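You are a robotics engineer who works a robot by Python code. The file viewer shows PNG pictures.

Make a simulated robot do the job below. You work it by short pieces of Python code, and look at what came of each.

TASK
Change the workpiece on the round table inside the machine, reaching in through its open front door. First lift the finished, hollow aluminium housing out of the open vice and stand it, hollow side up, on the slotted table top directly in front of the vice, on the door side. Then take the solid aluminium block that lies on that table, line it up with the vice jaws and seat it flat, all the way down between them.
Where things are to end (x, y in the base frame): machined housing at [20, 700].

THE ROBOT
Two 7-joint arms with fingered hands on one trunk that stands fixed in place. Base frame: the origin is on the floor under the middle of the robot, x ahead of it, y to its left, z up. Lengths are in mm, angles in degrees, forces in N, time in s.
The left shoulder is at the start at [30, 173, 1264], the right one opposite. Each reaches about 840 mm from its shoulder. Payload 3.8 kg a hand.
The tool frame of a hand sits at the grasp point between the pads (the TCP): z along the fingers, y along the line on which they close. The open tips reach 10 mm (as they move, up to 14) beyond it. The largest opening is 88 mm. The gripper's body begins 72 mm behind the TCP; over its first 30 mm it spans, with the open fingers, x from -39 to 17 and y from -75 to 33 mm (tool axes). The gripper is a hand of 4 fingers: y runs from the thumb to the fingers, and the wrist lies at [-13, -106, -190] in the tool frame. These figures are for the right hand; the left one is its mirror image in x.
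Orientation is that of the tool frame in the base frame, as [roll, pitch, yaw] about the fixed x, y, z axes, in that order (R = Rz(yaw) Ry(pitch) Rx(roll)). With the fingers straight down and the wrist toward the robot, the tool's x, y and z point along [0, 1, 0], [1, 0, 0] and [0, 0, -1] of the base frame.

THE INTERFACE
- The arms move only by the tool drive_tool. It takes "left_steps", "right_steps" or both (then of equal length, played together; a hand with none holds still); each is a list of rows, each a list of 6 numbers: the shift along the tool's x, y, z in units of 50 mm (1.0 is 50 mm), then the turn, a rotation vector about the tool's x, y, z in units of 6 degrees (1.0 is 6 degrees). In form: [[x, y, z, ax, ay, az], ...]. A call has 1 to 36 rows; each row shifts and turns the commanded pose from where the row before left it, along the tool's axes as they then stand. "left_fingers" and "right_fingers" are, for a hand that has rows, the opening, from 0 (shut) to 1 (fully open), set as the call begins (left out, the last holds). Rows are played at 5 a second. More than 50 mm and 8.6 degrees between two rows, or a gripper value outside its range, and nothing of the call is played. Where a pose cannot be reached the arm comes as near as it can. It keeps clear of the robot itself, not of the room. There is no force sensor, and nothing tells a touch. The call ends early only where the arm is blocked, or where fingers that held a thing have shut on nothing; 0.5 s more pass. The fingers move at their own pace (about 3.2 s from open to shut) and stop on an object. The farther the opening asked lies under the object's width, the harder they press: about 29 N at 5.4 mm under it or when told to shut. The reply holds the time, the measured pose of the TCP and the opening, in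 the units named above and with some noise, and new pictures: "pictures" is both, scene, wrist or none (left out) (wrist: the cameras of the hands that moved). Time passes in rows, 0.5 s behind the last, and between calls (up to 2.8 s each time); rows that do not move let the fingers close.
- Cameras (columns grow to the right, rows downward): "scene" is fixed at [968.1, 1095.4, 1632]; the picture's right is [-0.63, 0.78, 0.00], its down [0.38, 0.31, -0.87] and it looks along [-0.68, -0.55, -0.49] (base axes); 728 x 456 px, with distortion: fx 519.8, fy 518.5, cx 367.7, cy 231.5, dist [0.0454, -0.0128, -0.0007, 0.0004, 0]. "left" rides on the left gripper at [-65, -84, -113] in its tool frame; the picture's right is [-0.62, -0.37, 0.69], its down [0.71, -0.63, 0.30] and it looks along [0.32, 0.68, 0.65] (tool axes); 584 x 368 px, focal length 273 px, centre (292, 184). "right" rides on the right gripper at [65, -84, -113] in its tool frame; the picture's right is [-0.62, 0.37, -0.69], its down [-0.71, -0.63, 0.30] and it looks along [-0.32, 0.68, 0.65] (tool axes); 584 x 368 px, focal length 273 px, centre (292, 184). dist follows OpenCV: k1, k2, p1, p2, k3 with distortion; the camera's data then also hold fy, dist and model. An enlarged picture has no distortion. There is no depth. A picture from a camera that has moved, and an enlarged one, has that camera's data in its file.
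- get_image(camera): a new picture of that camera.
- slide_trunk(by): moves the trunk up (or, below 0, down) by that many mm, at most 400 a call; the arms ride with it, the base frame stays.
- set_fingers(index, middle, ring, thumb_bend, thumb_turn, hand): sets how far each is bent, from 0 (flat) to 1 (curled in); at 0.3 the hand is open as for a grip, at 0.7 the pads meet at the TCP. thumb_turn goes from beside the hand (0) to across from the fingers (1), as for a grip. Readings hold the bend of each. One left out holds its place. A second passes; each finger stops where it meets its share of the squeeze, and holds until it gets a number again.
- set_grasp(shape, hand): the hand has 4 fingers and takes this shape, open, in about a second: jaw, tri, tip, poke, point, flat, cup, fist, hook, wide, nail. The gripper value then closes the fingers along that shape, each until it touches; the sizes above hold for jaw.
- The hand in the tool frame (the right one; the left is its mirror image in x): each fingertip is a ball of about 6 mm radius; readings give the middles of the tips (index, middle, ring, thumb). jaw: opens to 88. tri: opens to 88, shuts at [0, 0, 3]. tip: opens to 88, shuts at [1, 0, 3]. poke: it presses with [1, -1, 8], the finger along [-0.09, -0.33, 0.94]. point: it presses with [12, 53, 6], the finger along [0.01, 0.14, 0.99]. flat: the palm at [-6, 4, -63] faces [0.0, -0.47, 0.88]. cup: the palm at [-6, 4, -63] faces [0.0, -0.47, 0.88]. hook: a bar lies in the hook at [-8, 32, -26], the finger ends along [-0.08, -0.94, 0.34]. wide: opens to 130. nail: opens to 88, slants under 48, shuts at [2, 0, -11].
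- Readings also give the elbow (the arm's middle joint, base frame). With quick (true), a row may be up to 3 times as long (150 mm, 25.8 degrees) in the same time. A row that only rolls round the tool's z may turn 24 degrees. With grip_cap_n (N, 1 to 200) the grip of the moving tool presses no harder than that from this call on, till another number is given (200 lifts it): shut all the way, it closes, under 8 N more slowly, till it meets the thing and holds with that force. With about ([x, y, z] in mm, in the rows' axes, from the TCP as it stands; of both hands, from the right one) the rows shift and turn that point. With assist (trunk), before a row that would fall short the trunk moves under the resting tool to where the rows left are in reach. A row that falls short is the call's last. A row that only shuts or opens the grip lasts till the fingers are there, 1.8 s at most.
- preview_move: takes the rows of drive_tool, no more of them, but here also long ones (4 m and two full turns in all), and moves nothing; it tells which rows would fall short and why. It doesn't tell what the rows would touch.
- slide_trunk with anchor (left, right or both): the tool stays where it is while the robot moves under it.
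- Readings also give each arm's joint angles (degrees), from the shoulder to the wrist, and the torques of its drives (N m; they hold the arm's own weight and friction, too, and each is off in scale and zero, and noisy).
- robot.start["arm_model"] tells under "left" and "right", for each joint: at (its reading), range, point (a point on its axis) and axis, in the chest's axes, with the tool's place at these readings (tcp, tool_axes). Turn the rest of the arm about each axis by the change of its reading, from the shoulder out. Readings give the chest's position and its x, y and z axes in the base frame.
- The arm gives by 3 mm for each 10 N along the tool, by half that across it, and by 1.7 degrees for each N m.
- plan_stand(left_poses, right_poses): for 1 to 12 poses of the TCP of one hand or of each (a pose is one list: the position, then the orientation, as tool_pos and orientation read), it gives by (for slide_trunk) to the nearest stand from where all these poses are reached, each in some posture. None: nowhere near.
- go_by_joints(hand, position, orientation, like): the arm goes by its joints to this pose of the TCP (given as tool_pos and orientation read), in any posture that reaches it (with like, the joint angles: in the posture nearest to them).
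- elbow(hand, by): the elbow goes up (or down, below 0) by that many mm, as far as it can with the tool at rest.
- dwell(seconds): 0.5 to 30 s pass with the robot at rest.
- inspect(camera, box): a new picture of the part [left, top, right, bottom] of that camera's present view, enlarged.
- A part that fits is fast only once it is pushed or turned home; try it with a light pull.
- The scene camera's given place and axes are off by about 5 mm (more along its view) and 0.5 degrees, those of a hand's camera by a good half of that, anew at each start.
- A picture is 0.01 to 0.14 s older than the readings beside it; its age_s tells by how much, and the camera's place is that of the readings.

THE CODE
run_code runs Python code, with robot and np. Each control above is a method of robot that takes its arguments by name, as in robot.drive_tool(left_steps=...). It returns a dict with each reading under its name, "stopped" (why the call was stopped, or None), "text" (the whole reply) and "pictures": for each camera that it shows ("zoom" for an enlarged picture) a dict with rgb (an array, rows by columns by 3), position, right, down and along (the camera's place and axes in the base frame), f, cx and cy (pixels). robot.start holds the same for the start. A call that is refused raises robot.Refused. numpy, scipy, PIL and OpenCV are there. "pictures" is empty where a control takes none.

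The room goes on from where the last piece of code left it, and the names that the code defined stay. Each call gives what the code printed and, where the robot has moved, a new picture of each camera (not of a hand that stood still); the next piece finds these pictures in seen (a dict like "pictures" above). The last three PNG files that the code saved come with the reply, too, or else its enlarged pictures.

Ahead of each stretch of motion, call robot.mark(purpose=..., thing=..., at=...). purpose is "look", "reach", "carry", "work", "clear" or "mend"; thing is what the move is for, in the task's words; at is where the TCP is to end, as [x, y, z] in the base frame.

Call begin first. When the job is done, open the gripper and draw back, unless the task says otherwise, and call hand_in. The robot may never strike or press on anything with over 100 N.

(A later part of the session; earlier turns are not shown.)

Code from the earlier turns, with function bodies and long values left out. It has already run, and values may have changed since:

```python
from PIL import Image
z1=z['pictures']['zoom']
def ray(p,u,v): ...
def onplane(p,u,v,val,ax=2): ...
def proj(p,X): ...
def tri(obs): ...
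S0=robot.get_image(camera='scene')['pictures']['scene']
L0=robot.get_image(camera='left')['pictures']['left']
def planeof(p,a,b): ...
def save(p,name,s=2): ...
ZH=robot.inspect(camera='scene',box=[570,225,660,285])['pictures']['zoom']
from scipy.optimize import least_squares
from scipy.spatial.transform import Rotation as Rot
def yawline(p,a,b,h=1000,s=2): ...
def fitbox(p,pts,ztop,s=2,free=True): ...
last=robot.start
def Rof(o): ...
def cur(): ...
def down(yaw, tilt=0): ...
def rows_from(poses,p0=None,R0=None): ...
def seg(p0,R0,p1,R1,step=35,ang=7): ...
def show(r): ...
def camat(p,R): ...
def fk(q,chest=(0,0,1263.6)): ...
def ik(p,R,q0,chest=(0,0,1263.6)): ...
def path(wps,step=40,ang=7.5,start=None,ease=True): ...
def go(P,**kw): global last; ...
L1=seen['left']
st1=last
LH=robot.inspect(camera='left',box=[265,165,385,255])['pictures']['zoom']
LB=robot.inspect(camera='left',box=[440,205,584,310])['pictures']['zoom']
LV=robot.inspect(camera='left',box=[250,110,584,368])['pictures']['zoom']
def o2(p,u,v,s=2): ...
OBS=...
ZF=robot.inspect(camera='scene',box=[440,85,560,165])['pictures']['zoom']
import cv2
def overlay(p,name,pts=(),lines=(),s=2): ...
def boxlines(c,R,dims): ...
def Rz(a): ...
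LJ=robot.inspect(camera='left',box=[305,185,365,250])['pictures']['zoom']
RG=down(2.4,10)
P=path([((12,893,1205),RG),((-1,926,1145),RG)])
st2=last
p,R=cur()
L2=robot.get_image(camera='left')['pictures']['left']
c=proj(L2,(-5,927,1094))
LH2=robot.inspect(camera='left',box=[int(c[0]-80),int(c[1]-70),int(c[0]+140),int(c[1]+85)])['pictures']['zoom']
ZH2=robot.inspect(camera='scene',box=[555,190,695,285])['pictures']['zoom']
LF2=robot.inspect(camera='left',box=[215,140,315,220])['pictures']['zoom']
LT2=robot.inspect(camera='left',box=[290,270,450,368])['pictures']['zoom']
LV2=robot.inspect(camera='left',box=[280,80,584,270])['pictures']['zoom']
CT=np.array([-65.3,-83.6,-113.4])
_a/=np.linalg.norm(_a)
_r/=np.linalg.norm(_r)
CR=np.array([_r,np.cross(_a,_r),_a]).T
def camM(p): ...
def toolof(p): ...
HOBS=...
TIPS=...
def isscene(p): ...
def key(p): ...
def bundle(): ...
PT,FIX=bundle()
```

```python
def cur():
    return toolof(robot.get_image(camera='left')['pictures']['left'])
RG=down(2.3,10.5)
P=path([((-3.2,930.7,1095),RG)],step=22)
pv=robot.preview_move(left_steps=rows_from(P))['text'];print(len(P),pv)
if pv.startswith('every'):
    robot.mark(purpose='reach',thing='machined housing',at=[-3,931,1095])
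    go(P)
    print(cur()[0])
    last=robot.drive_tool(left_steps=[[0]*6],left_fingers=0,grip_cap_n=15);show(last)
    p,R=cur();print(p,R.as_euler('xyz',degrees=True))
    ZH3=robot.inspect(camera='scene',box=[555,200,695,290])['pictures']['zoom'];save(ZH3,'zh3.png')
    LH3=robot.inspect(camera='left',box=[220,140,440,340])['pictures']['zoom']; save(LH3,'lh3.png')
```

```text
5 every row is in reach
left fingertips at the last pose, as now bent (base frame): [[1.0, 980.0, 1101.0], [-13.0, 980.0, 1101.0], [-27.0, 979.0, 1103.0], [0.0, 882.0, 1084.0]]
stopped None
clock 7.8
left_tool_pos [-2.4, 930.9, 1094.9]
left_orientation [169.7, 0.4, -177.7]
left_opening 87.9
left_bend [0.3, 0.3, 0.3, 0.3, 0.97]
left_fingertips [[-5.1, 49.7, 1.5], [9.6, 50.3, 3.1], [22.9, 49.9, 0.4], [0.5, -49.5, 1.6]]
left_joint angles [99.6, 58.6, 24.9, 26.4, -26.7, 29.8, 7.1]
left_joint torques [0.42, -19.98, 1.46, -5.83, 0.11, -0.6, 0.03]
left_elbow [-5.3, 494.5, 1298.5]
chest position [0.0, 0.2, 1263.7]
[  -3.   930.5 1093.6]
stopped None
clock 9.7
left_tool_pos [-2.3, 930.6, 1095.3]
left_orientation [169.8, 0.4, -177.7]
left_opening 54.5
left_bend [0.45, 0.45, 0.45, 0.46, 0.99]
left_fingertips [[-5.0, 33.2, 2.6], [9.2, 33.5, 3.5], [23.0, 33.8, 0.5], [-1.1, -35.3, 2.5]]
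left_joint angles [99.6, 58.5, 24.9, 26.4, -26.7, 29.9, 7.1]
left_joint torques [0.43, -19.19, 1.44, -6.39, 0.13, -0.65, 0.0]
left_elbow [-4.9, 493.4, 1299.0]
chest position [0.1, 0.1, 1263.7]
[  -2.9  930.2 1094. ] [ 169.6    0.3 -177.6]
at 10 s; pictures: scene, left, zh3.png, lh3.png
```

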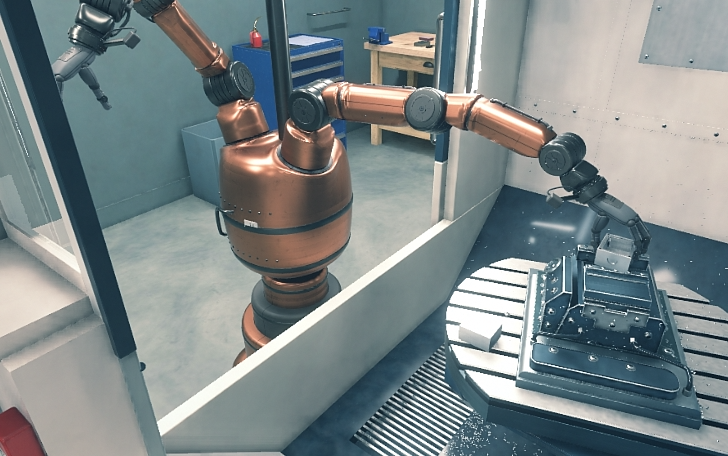

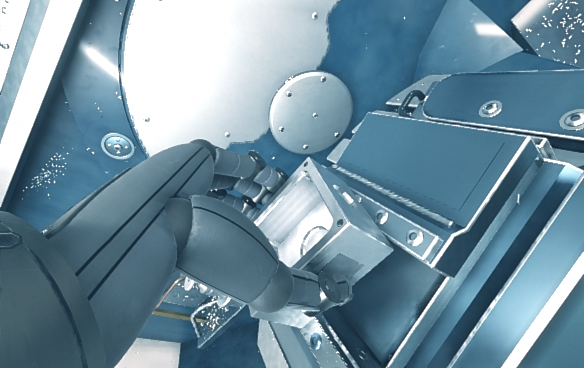

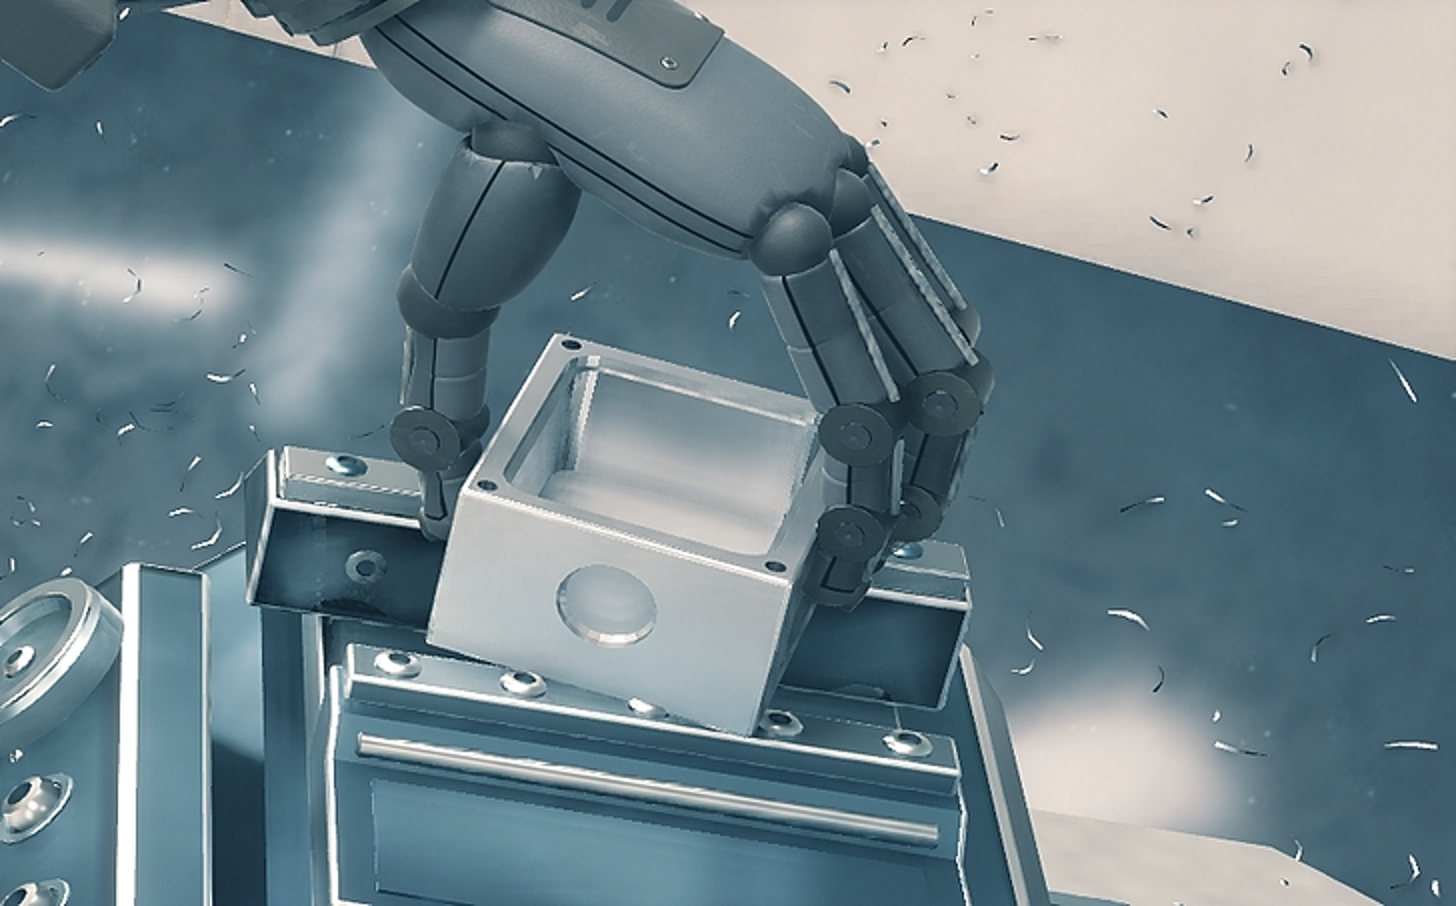

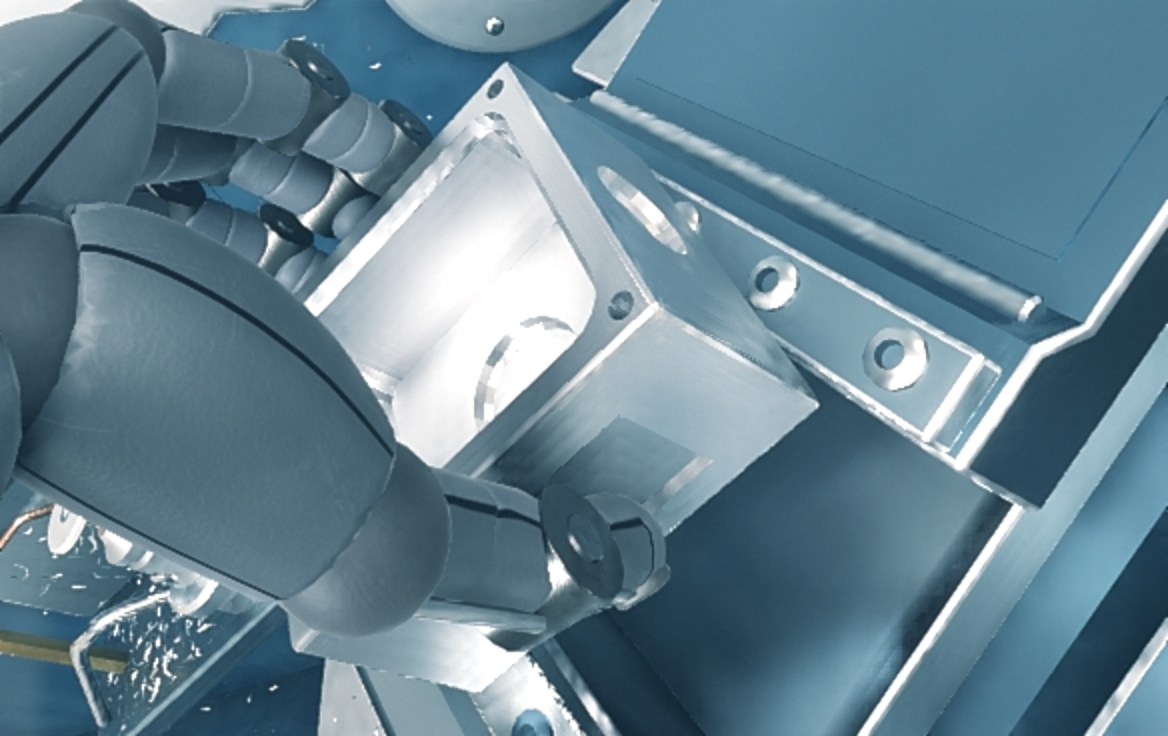

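```python
L3=seen['left']
P=path([((-2,924,1135),RG),((6,860,1150),RG),((20,745,1125),RG),((24,702,1045),RG)],step=35)
P2=path([((24,700,918),RG)],step=30,start=P[-1])
pv=robot.preview_move(left_steps=rows_from(P+P2))['text'];print(len(P),pv)
print(np.array([a for a,b in P]))
if pv.startswith('every'):
    robot.mark(purpose='carry',thing='machined housing',at=[24,700,916])
    go(P)
    L4=robot.get_image(camera='left')['pictures']['left']
    p,R=toolof(L4);print(p,R.as_euler('xyz',degrees=True))
    ZV=robot.inspect(camera='scene',box=[570,232,660,285])['pictures']['zoom'];save(ZV,'zv.png')
    c=proj(L4,(5,905,1060));print(c)
    LV4=robot.inspect(camera='left',box=[int(c[0]-65),int(c[1]-50),int(c[0]+65),int(c[1]+50)])['pictures']['zoom']; save(LV4,'lv4.png',3)
    LH4=robot.inspect(camera='left',box=[220,140,440,340])['pictures']['zoom']; save(LH4,'lh4.png')
```

```text
12 every row is in reach
left fingertips at the last pose, as now bent (base frame): [[28.0, 734.0, 921.0], [14.0, 735.0, 922.0], [0.0, 733.0, 925.0], [26.0, 667.0, 909.0]]
[[  -2.8  929.7 1107.7]
 [  -2.2  925.7 1131.1]
 [   0.   908.  1143.2]
 [   4.5  872.1 1149.5]
 [   8.5  839.9 1149.1]
 [  12.7  806.4 1144.5]
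 [  16.7  774.5 1136.8]
 [  19.6  748.6 1126.9]
 [  21.5  729.7 1111. ]
 [  23.1  714.1 1083.2]
 [  23.8  705.2 1057.6]
 [  24.   702.  1045. ]]
stopped None
clock 12.6
left_tool_pos [23.9, 703.8, 1045.7]
left_orientation [169.5, 0.1, -177.6]
left_opening 53.4
left_bend [0.45, 0.45, 0.45, 0.47, 1.0]
left_fingertips [[-5.0, 33.2, 2.6], [9.2, 33.5, 3.5], [23.0, 33.8, 0.5], [0.2, -35.1, 2.2]]
left_joint angles [74.6, 24.3, -20.9, 115.1, -11.2, -26.5, 18.1]
left_joint torques [-0.31, -14.81, -1.02, -4.02, 0.21, -0.74, 0.03]
left_elbow [59.6, 420.3, 1472.8]
chest position [0.1, 0.4, 1263.7]
[  23.9  703.2 1046.6] [ 169.3   -0.  -177.6]
[241.8 110. ]
at 13 s; pictures: scene, left, zv.png, lv4.png, lh4.png
```

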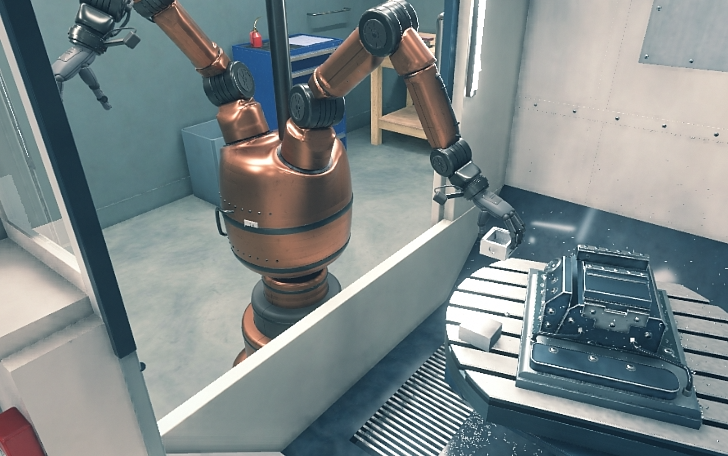

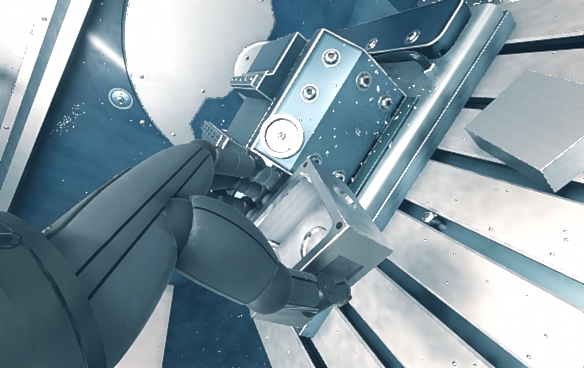

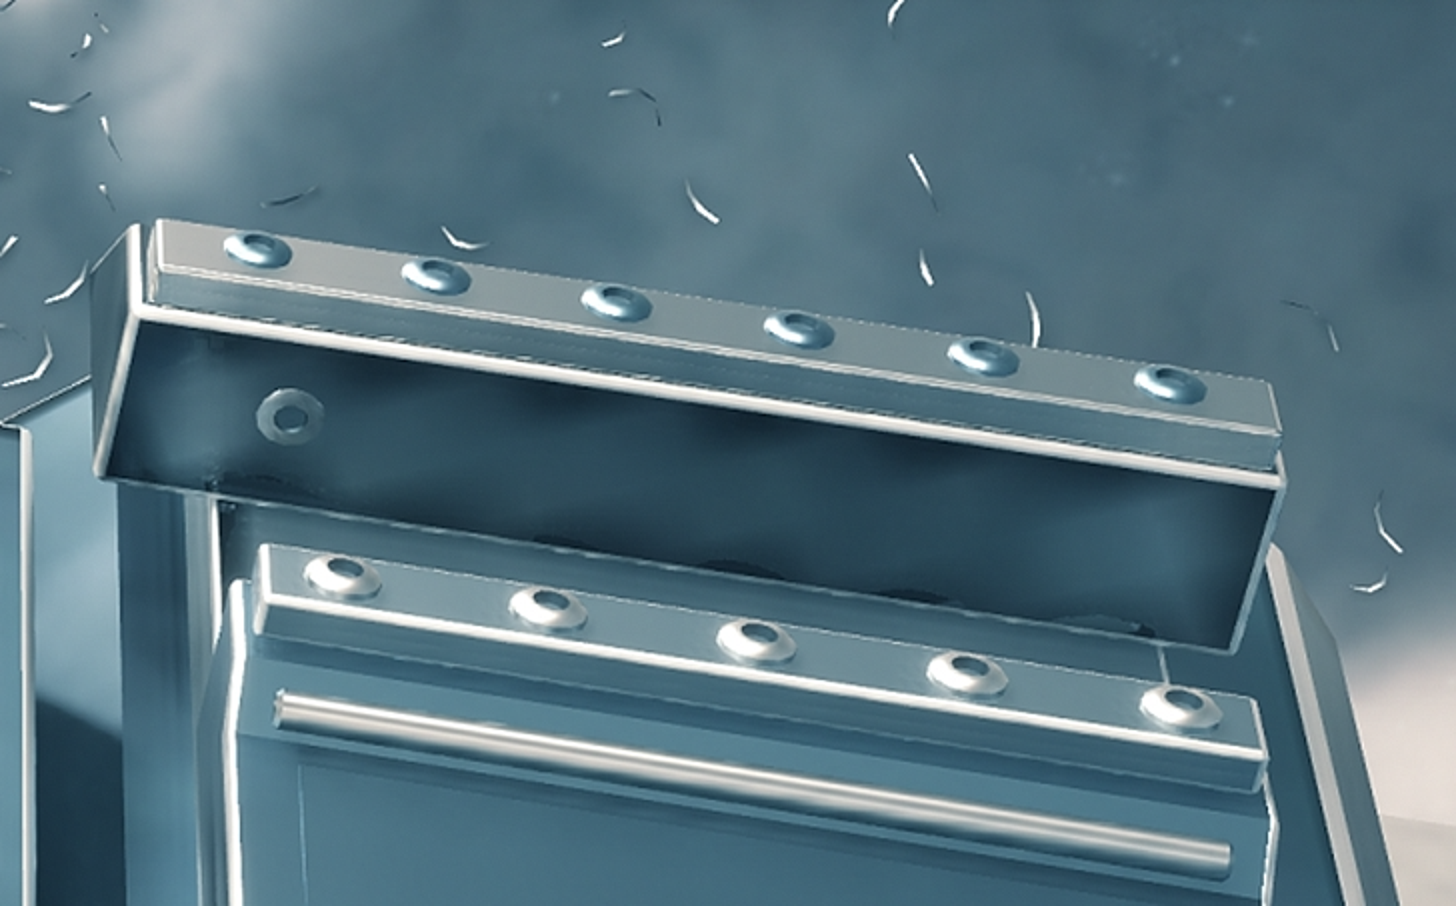

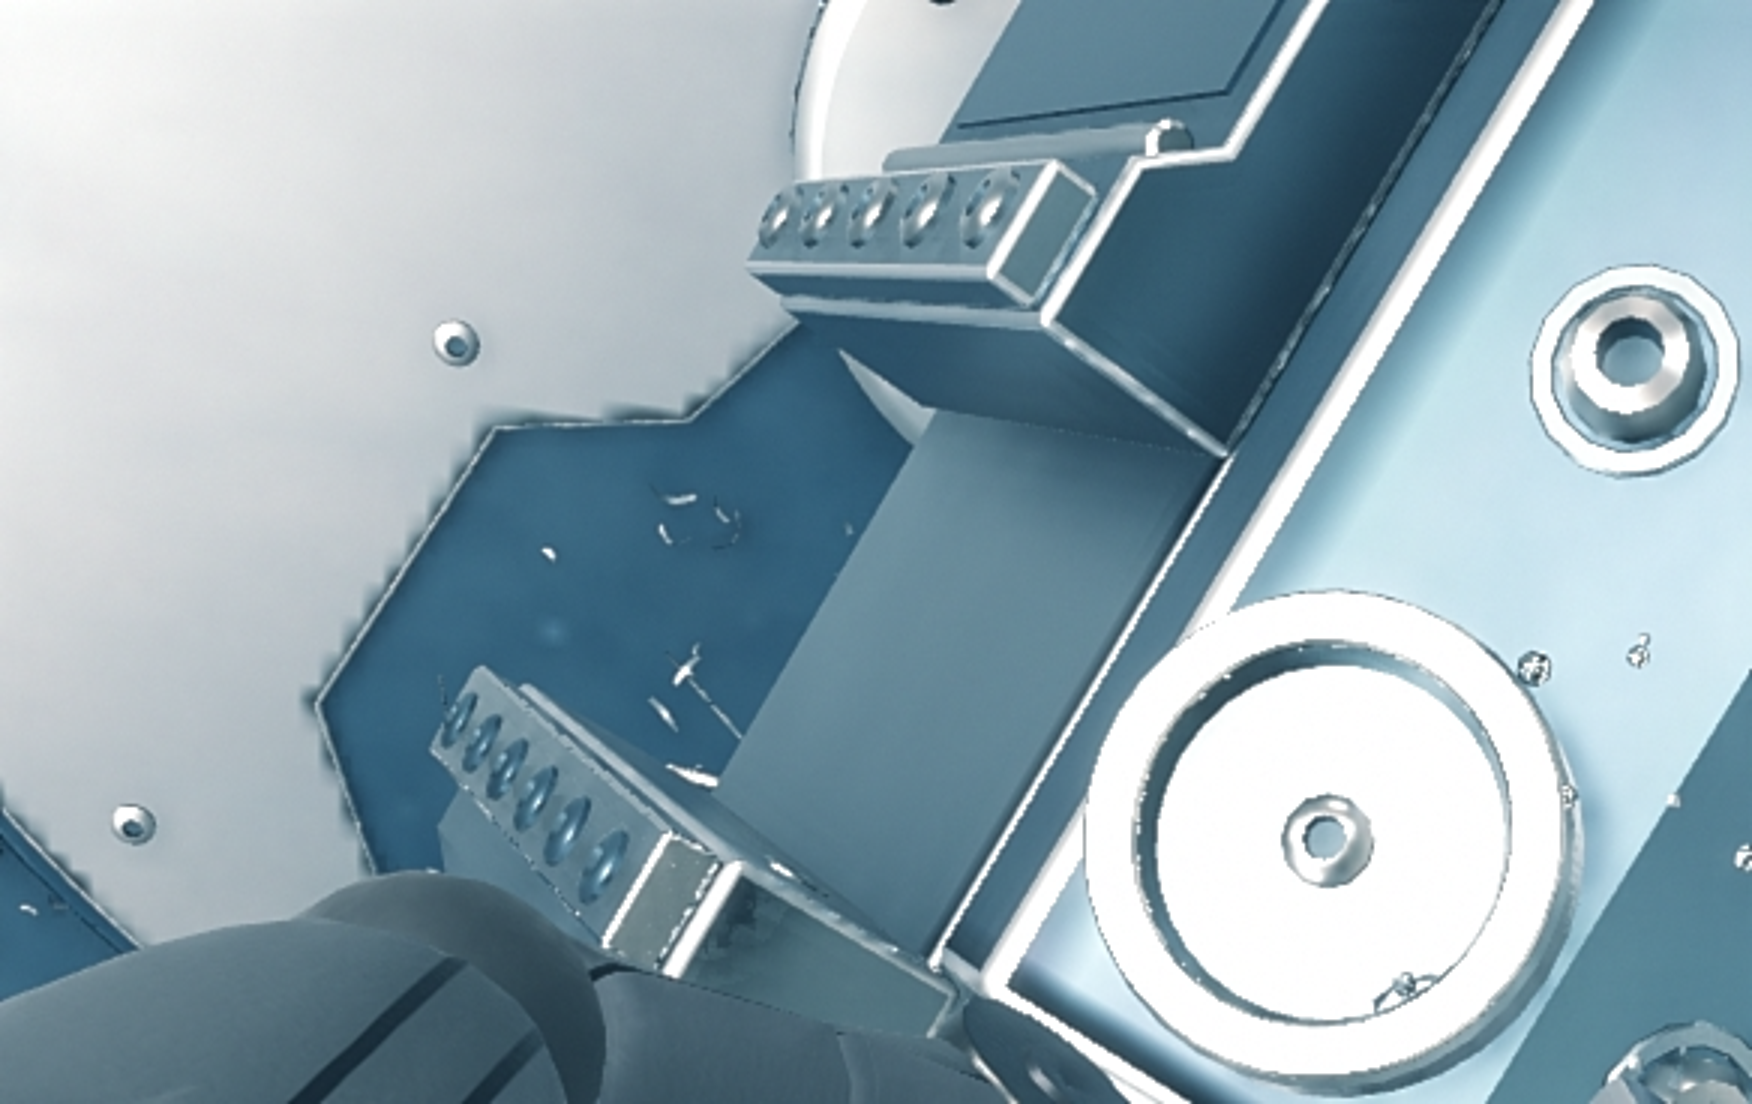

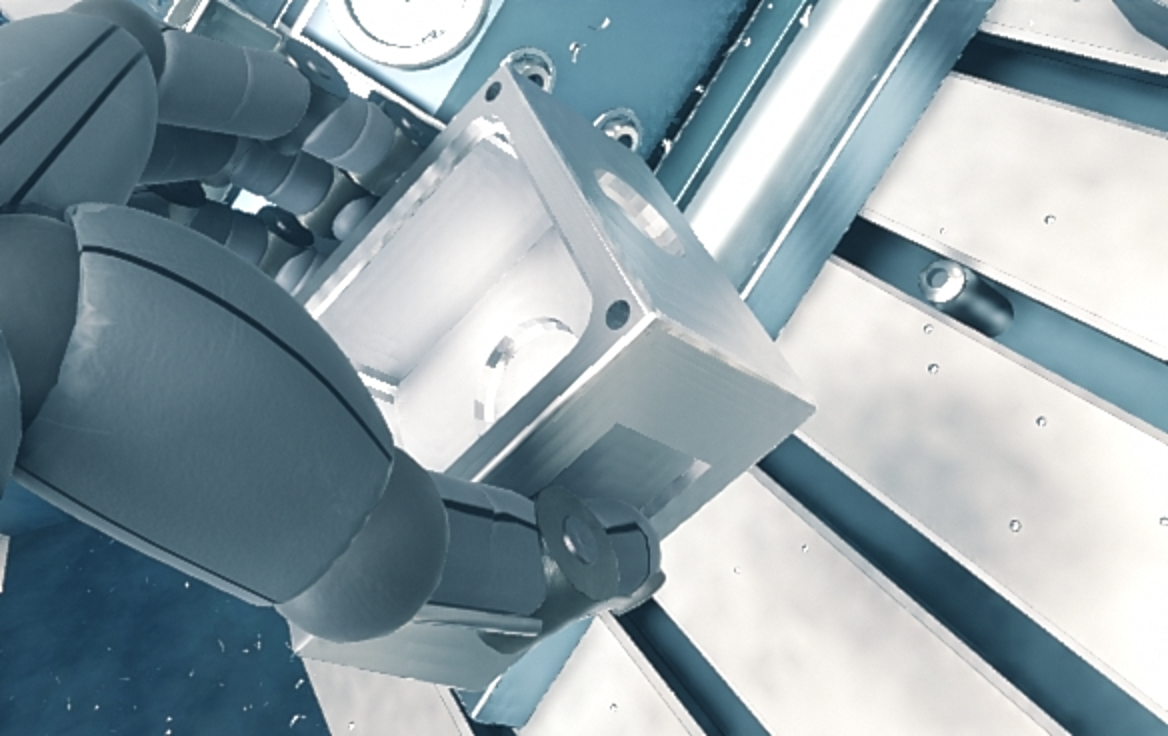

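```python
ZH4=robot.inspect(camera='scene',box=[455,210,545,268])['pictures']['zoom'];save(ZH4,'zh4.png')
LB4=robot.inspect(camera='left',box=[450,60,584,200])['pictures']['zoom']; save(LB4,'lb4.png',3)
LJ4=robot.inspect(camera='left',box=[196,70,276,150])['pictures']['zoom']; save(LJ4,'lj4.png',3)
```

```text
at 13 s; pictures: zh4.png, lb4.png, lj4.png
```

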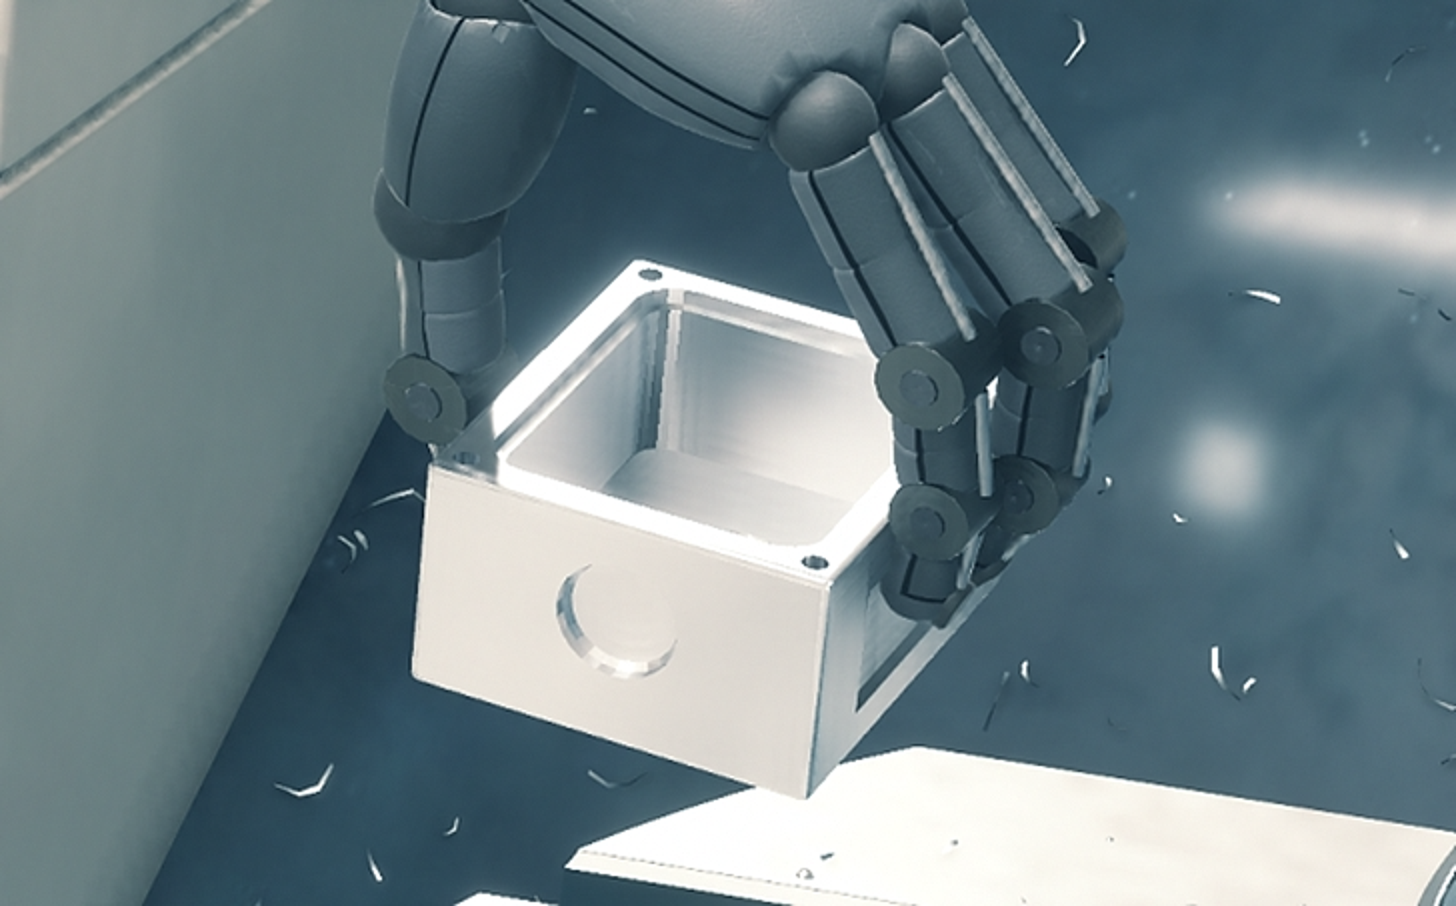

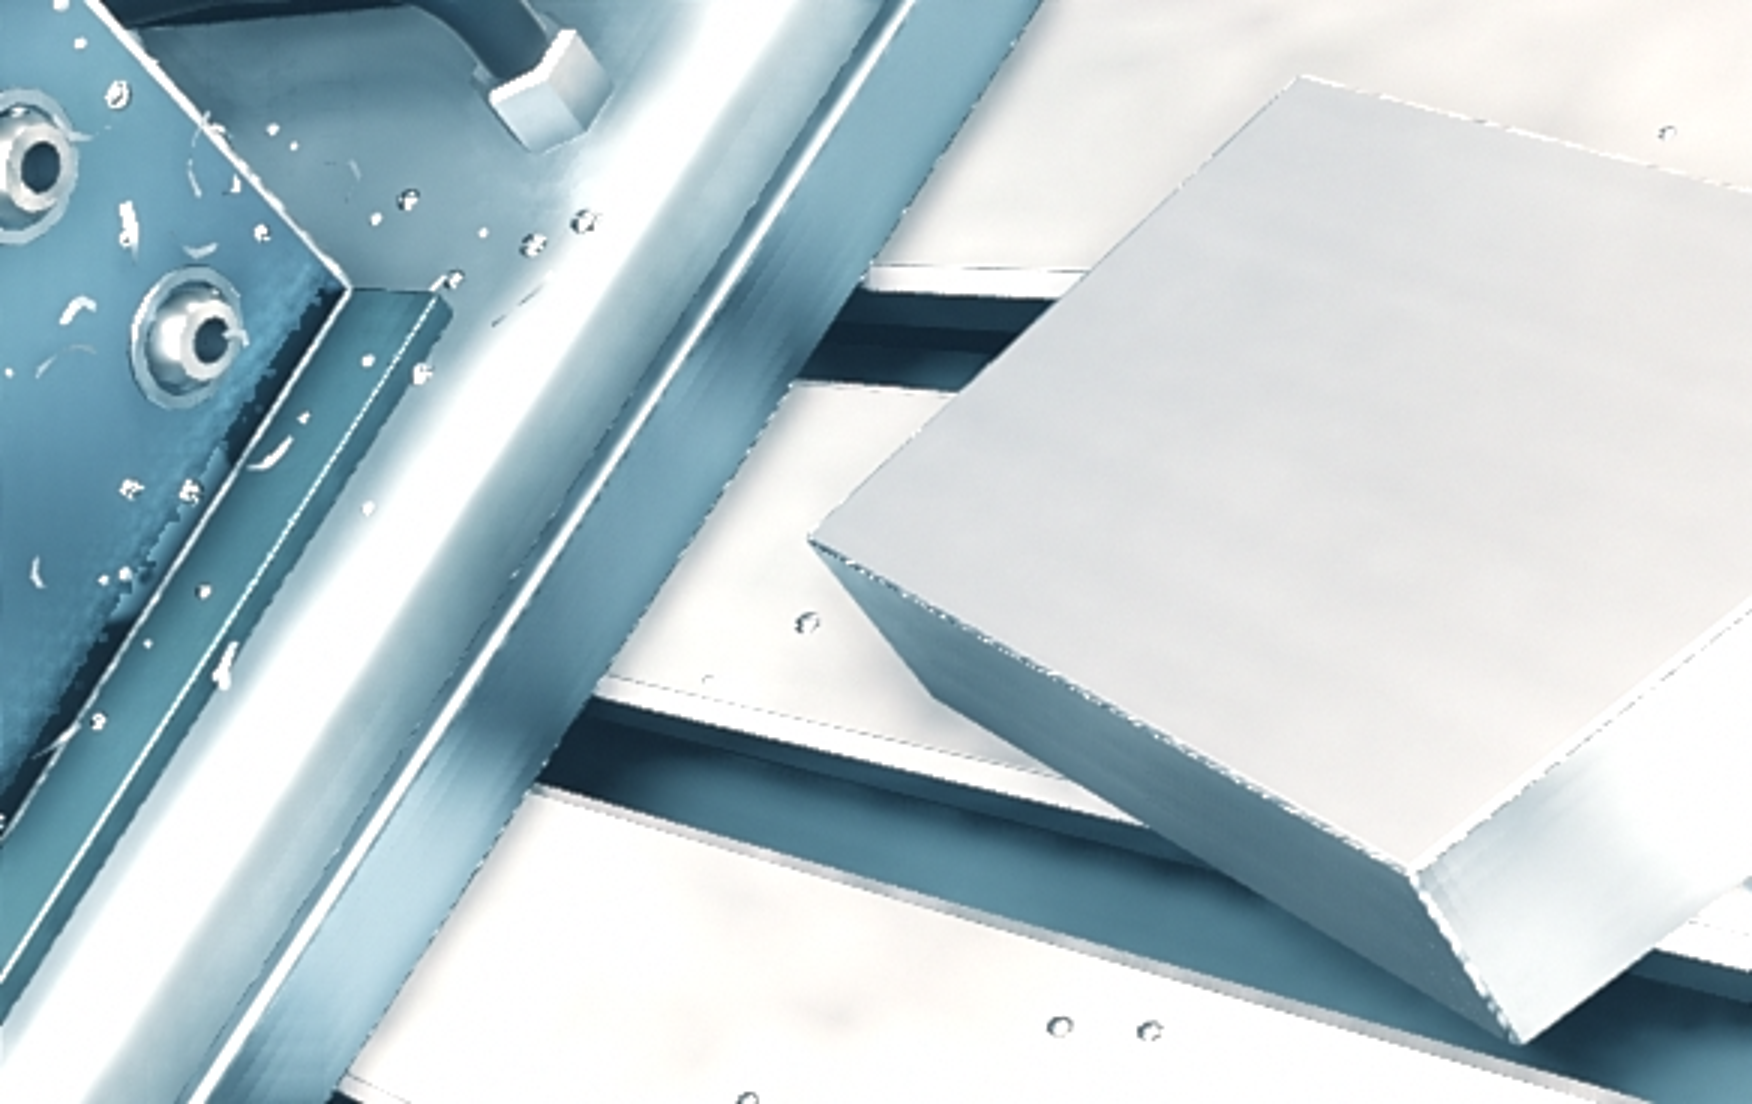

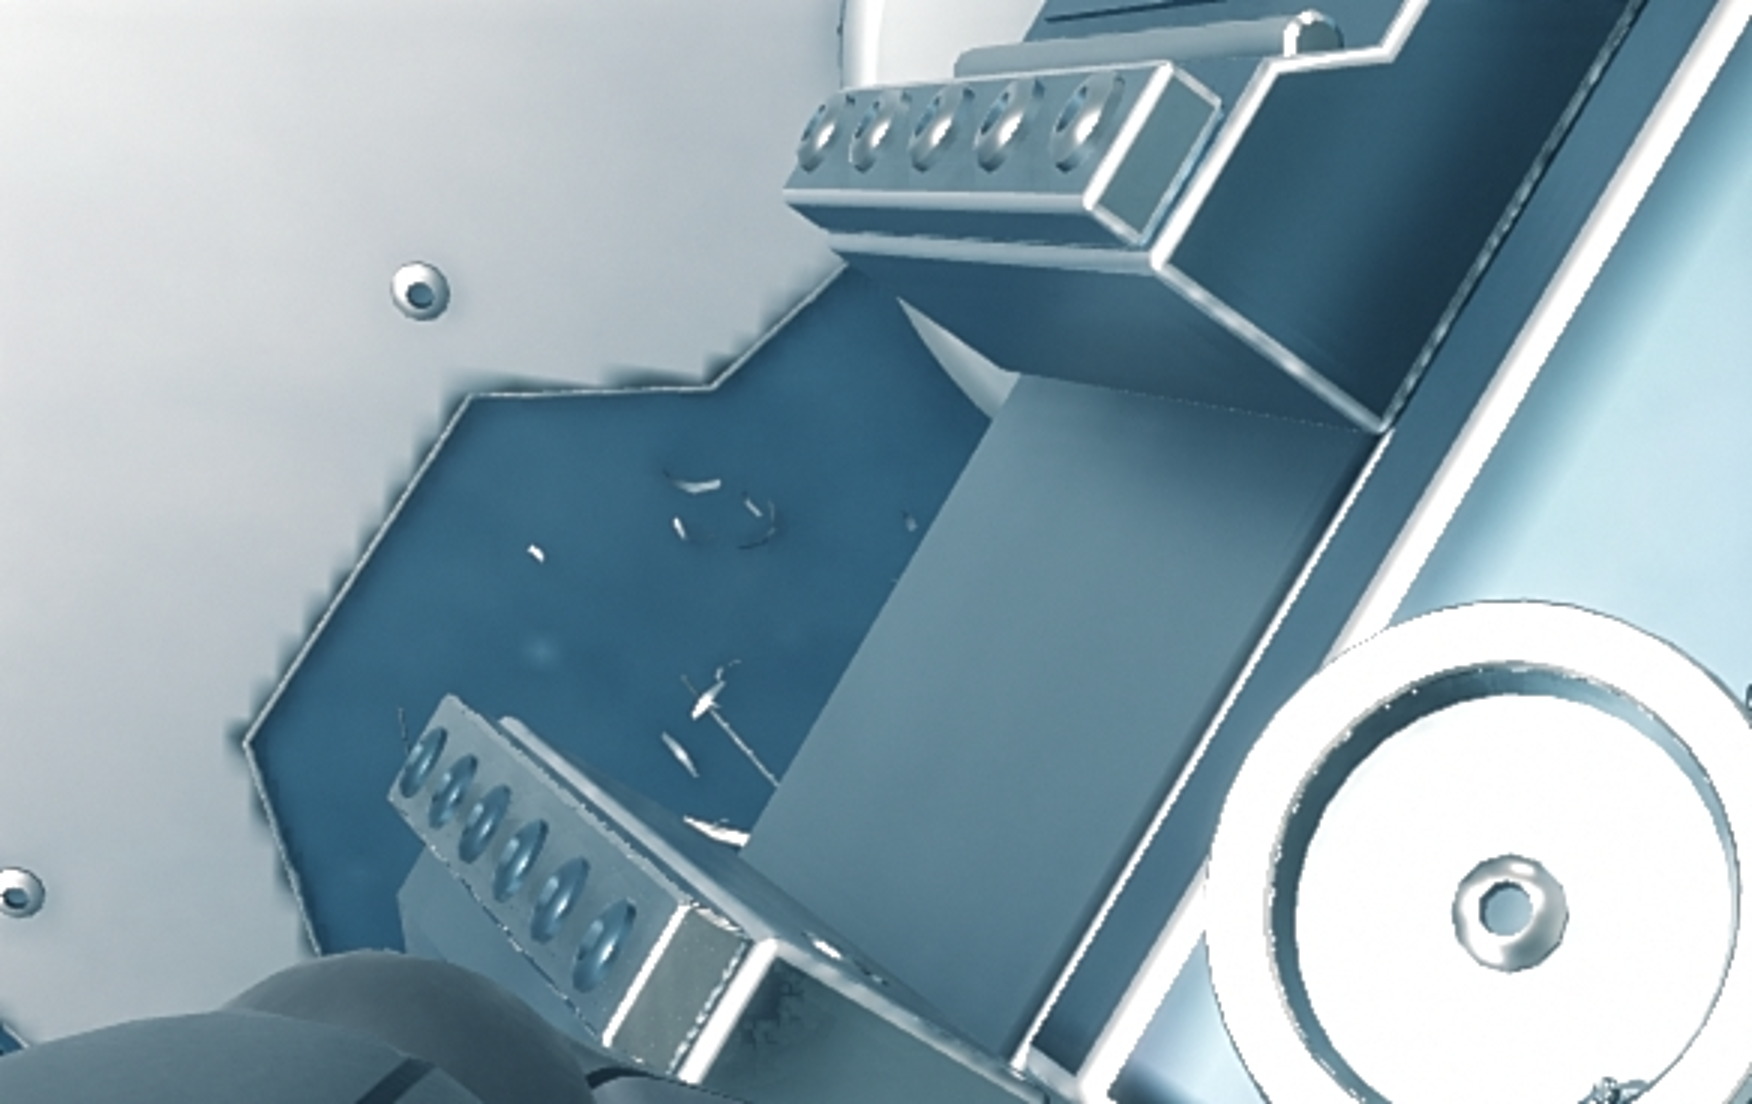

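```python
OBS['gauge']+=[o2(LJ4,1505,908,3)]; OBS['gauge'][1]=o2(LJ,1443,1024,3)
OBS['nbar_in']+=[o2(LJ4,1086,203,3),o2(LH3,926,438)]
OBS['nbar_out']=[o2(ZV,265,597),o2(LJ,1066,234,3),o2(LH2,985,336),o2(LJ4,1167,63,3),o2(LH3,978,353)]
OBS['nb1']+=[o2(LH3,888,353)];OBS['nb2']+=[o2(LH3,766,279)]
OBS['fbar_in']=[o2(ZV,160,268),o2(LJ,718,928,3),o2(LJ4,686,905,3)]
OBS['fbar_out']=[o2(ZV,160,219),o2(LJ,652,1033,3),o2(LJ4,607,1040,3)]
OBS['fjaw_top']=[o2(ZV,137,312),o2(LJ,775,950,3),o2(LJ4,767,946,3)]
OBS['fjaw_bot']=[o2(ZV,99,475),o2(LJ,948,1025,3),o2(LV4,955,993,3)]
OBS['njaw_top']=[o2(ZV,237,582),o2(LJ,1053,383,3),o2(LJ4,1156,264,3),o2(LH2,966,447),o2(LH3,961,465)]
OBS['njaw_bot']=[o2(LJ,1196,463,3),o2(LJ4,1381,430,3),o2(LH2,1038,486),o2(LH3,1037,509)]
OBS['nbar_in2']=[o2(ZV,1254,698),o2(LJ4,783,195,3)]
OBS['fbar_in2']=[o2(ZV,1279,432),o2(LJ4,449,693,3)]
OBS['fbar_out2']=[o2(ZV,1271,382),o2(LJ4,388,795,3)]
OBS['fjaw_top2']=[o2(ZV,1284,484),o2(LJ4,510,716,3)]
OBS['bed1']=[o2(ZV,215,498),o2(LJ,882,958,3),o2(LJ4,1018,1066,3)]
OBS['bed2']=[o2(ZV,1160,645),o2(LJ4,738,857,3)]
OBS['b-+']+=[o2(LB4,808,539,3)];OBS['b++']+=[o2(LB4,1300,74,3)];OBS['b--']+=[o2(LB4,1412,873,3)]
OBS['d3']+=[o2(LB4,807,623,3)];OBS['d1']+=[o2(LH4,1050,219)];OBS['d5']+=[o2(LH4,934,369)];OBS['d6']+=[o2(LH4,928,329)];OBS['d7']+=[o2(LH4,942,230)];OBS['bolt']+=[o2(LH4,940,279)]
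OBS['g++']=[o2(ZH4,815,562),o2(LH4,493,91)];OBS['g+-']=[o2(ZH4,466,458),o2(LH4,618,314)];OBS['gb+-']=[o2(ZH4,412,677),o2(LH4,816,408)]
OBS['k++']=[o2(ZH3,775,567),o2(LH3,496,88)];OBS['k+-']=[o2(ZH3,486,485),o2(LH3,621,305)]
PT,FIX=bundle()
for k,v in PT.items(): print(k,v,[(proj(FIX(o[0]),v)-o[1:3]).round(1).tolist() for o in OBS[k]] if k in OBS else '')
for a,b in [('nbar_in','nbar_in2'),('fbar_in','fbar_in2'),('fbar_out','fbar_out2'),('fjaw_top','fjaw_top2'),('bed1','bed2'),('b--','b-+'),('b+-','b++'),('b--','b+-'),('b-+','b++')]:
    d=PT[b]-PT[a];print(a,b,round(np.linalg.norm(d),2),round(np.degrees(np.arctan2(d[1],d[0])),2))
for k in ['nbar_in','nbar_in2','njaw_top','njaw_bot','fbar_in','fbar_in2','fjaw_top','fjaw_top2','fjaw_bot','bed1','bed2']: print(k,Rz(-21).apply(PT[k]-[-7,931,0]))
```

```text
cost 34.48065714022191 139 params [7.57, 4.52, -2.26, -0.47, 0.05, -0.23, -0.82, -1.58, -1.45, -0.22, 0.07, -0.01, -0.26, 0.04, 0.66, -0.01, -0.01, -0.0, 0.76, -0.27, -0.15, -0.02, -0.01, -0.05, 0.09, -0.26, -0.66, 0.04, 0.02, 0.02, -0.28, 0.81, 0.17, 0.02, -0.0, 0.02, -0.02, 0.02, 0.0, 0.01, 0.01, 0.0]
h-- [ -35.9  903.6 1111.2] [[0.0, -0.0], [0.0, 0.0]]
h-+ [ -37.9  955.1 1110.8] [[-0.0, -0.1], [-0.4, 0.6], [0.4, -0.5]]
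h++ [  23.6  957.4 1109. ] [[-0.3, 0.4], [-0.7, -0.1], [-0.0, -0.0]]
h+- [  25.6  906.  1109.4] [[-0.1, -0.1], [0.1, 0.3], [-0.1, -0.4]]
hc+- [  29.8  902.5 1108.9] [[0.4, -0.5], [1.0, 0.1]]
hb+- [  28.3  902.2 1073.9] [[0.2, -0.1], [0.2, -0.1], [0.1, 0.2]]
nb1 [  40.6  901.2 1074.8] [[0.3, -0.2], [0.3, -0.1], [-0.1, 0.4], [0.2, -0.2]]
nb2 [  32.8  922.3 1074.8] [[0.0, 0.0], [-0.1, 0.2], [0.2, -0.0], [-0.0, -0.1]]
fb1 [ -25.2  868.5 1076.5] [[0.1, -0.1], [0.2, 0.0]]
fb2 [ -32.4  887.9 1076.5] [[0.4, -0.3], [-0.1, 0.2], [0.7, -0.1]]
nbar_in [  37.7  891.1 1072.5] [[0.3, -0.0], [0.0, 1.5], [-0.0, 1.1], [0.3, -0.8], [-0.2, -1.1]]
nbar_out [  48.6  895.3 1072.5] [[1.0, -0.3], [0.3, -0.1], [0.7, -0.6], [-0.4, 0.4], [0.2, 0.5]]
fbar_in [ -15.3  860.1 1074.5] [[0.1, -0.7], [0.1, -0.2], [0.5, 0.2]]
fbar_out [ -26.2  856.1 1074.7] [[-0.3, 0.5], [-0.1, -0.4], [-0.5, 0.3]]
fjaw_top [ -14.2  858.9 1068.2] [[0.4, -1.1], [0.1, 0.2], [0.9, -0.1]]
fjaw_bot [ -14.   858.7 1044. ] [[0.1, -0.2], [-0.1, 0.1], [0.3, -0.1]]
b-- [138.8 712.2 932.4] [[-0.8, 0.1], [-0.3, -0.1], [-0.1, 0.0]]
b-+ [136.3 781.5 932.1] [[-0.2, 0.2], [-0.0, 0.3], [-0.3, -0.3]]
b++ [195.5 783.6 932.2] [[0.0, -0.1], [-0.1, -0.3], [0.2, 0.2]]
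b+- [197.6 714.4 931.6] [[-0.4, 0.1], [-0.3, -0.1]]
bb+- [197.9 714.7 897.1] [[0.1, -0.0], [0.1, 0.0]]
bolt [ 60.8 759.5 901.3] [[-1.1, 0.3], [-0.3, -0.1], [-0.6, -0.1]]
d1 [ 89.8 755.8 897.2] [[0.2, -0.1], [0.2, -0.0], [-0.1, 0.1]]
d2 [ 91.1 717.3 897.1] [[0.1, -0.0], [0.1, 0.0]]
d3 [135.1 801.7 896.9] [[0.3, -0.1], [0.2, 0.2], [0.0, -0.1]]
d4 [202.1 774.  896.5] [[0.2, -0.0], [0.2, 0.0]]
d5 [ 45.  743.3 897.2] [[0.1, 0.0], [0.2, 0.2], [-0.1, -0.2]]
d6 [ 50.1 752.8 897.3] [[0.0, 0.0], [-0.0, 0.1], [0.0, -0.1]]
d7 [ 69.3 772.4 897.3] [[0.3, -0.2], [-0.0, -0.3], [0.6, 0.3]]
d8 [150.6 800.5 896.8] [[-0.0, 0.0], [-0.0, -0.0]]
gauge [  28.5  826.7 1039. ] [[-0.2, 0.0], [0.0, -0.3], [-0.1, 0.2]]
pb3 [ 139.3 1023.6  961.5] [[0.5, -0.2], [0.2, -0.3], [0.2, 0.2]]
pb2 [157.9 965.2 960.6] [[0.3, -0.1], [0.1, 0.6], [0.1, -0.1]]
pb1 [181.5 901.6 961.2] [[-0.0, 0.0], [-0.0, -0.0]]
grate [249.5 446.1 423. ] [[-0.2, 0.0], [-0.0, 0.2]]
njaw_top [  37.4  889.  1066.1] [[-1.0, 0.3], [-0.1, -0.7], [0.3, -0.2], [-0.4, 0.2], [-0.6, 0.3]]
njaw_bot [  37.3  888.7 1044.6] [[0.0, 0.1], [0.2, -0.3], [-0.9, -0.1], [0.5, 0.4]]
nbar_in2 [   0.7  991.5 1072.7] [[-0.1, 0.2], [-0.2, -0.0]]
fbar_in2 [ -58.4  979.2 1075.1] [[0.0, -0.2], [0.2, 0.0]]
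fbar_out2 [ -70.   975.5 1075.2] [[0.1, -0.4], [0.4, 0.0]]
fjaw_top2 [ -58.1  981.3 1068.6] [[-0.1, 0.2], [-0.2, -0.0]]
bed1 [ -18.1  871.6 1042.8] [[-1.5, 2.4], [-0.5, -1.4], [-1.1, 0.5]]
bed2 [ -55.8  973.8 1043.4] [[-0.2, 0.6], [-0.7, -0.0]]
g++ [  50.1  729.9 1060.3] [[0.1, -0.1], [0.1, 0.0]]
g+- [  52.6  678.3 1059.4] [[-0.0, 0.0], [-0.0, -0.0]]
gb+- [  55.2  675.4 1023.7] [[0.5, -0.3], [0.6, 0.1]]
k++ [  23.5  957.5 1108.9] [[-0.2, 0.3], [-0.4, -0.1]]
k+- [  26.5  905.9 1109. ] [[-0.1, 0.1], [-0.2, -0.0]]
tdisc [ -9.1 -45.1 -16.7] 
ipip [-13.8  36.9 -30.8] 
idip [-11.9  44.4 -10.8] 
nbar_in nbar_in2 106.96 110.24
fbar_in fbar_in2 126.66 109.92
fbar_out fbar_out2 127.09 110.14
fjaw_top fjaw_top2 130.1 109.71
bed1 bed2 108.83 110.25
b-- b-+ 69.34 92.09
b+- b++ 69.17 91.76
b-- b+- 58.86 2.15
b-+ b++ 59.25 1.99
nbar_in [  27.4  -53.3 1072.5]
nbar_in2 [  28.8   53.7 1072.7]
njaw_top [  26.4  -55.2 1066.1]
njaw_bot [  26.2  -55.4 1044.6]
fbar_in [ -33.1  -63.2 1074.5]
fbar_in2 [ -30.7   63.4 1075.1]
fjaw_top [ -32.6  -64.8 1068.2]
fjaw_top2 [ -29.7   65.3 1068.6]
fjaw_bot [ -32.5  -65.  1044. ]
bed1 [ -31.7  -51.4 1042.8]
bed2 [ -30.2   57.4 1043.4]
at 13 s; pictures: none, as the robot has not moved
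```

```python
def rect(p,o,ex,ey,xr,yr,sc=14,grid=10):
    q=FIX(p)
    xs=np.arange(xr[0],xr[1],1/sc);ys=np.arange(yr[1],yr[0],-1/sc)
    X,Y=np.meshgrid(xs,ys);W=np.array(o)+X[...,None]*np.array(ex)+Y[...,None]*np.array(ey)
    uv=proj(q,W.reshape(-1,3)).reshape(X.shape+(2,)).astype(np.float32)
    im=cv2.remap(p['rgb'],uv[...,0],uv[...,1],cv2.INTER_CUBIC)
    for x in range(int(np.ceil(xr[0]/grid))*grid,int(xr[1]),grid):
        u=int(round((x-xr[0])*sc));im[::3,u]=(255,0,0);cv2.putText(im,str(x),(u+2,12),0,0.45,(255,0,0),1)
    for y in range(int(np.ceil((yr[0]+0.01)/grid))*grid,int(yr[1]),grid):
        v=int(round((yr[1]-y)*sc));im[v,::3]=(255,0,0);cv2.putText(im,str(y),(2,v-2),0,0.45,(255,0,0),1)
    return im
RV=Rz(20.1);VO=np.array([-8.8,930.3,0]);ex,ey,ez=RV.as_matrix().T
for k in ['nbar_in','nbar_in2','njaw_top','njaw_bot','fbar_in','fbar_in2','fjaw_top','fjaw_top2','fjaw_bot','bed1','bed2']: print(k,RV.inv().apply(PT[k]-VO))
Image.fromarray(np.vstack([rect(LJ4,VO+ey*-55,ex,ez,(-45,45),(1038,1080),16),rect(LJ4,VO+ey*-65,ex,ez,(-45,45),(1038,1080),16)])).save('r1.png')
BO=np.mean([PT[k] for k in ('b--','b-+','b++','b+-')],0);RB=Rz(2.0);bx,by,_=RB.as_matrix().T;print(BO)
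Image.fromarray(np.hstack([rect(LB,BO,bx,by,(-35,35),(-40,40),12),rect(LB4,BO,bx,by,(-35,35),(-40,40),12)])).save('r2.png')
```

```text
nbar_in [  30.2  -52.8 1072.5]
nbar_in2 [  29.9   54.2 1072.7]
njaw_top [  29.2  -54.7 1066.1]
njaw_bot [  29.   -54.9 1044.6]
fbar_in [ -30.2  -63.7 1074.5]
fbar_in2 [ -29.8   63.  1075.1]
fjaw_top [ -29.6  -65.2 1068.2]
fjaw_top2 [ -28.8   64.9 1068.6]
fjaw_bot [ -29.5  -65.5 1044. ]
bed1 [ -28.9  -51.9 1042.8]
bed2 [ -29.2   57.  1043.4]
[167.1 747.9 932.1]
at 13 s; pictures: r1.png, r2.png
```

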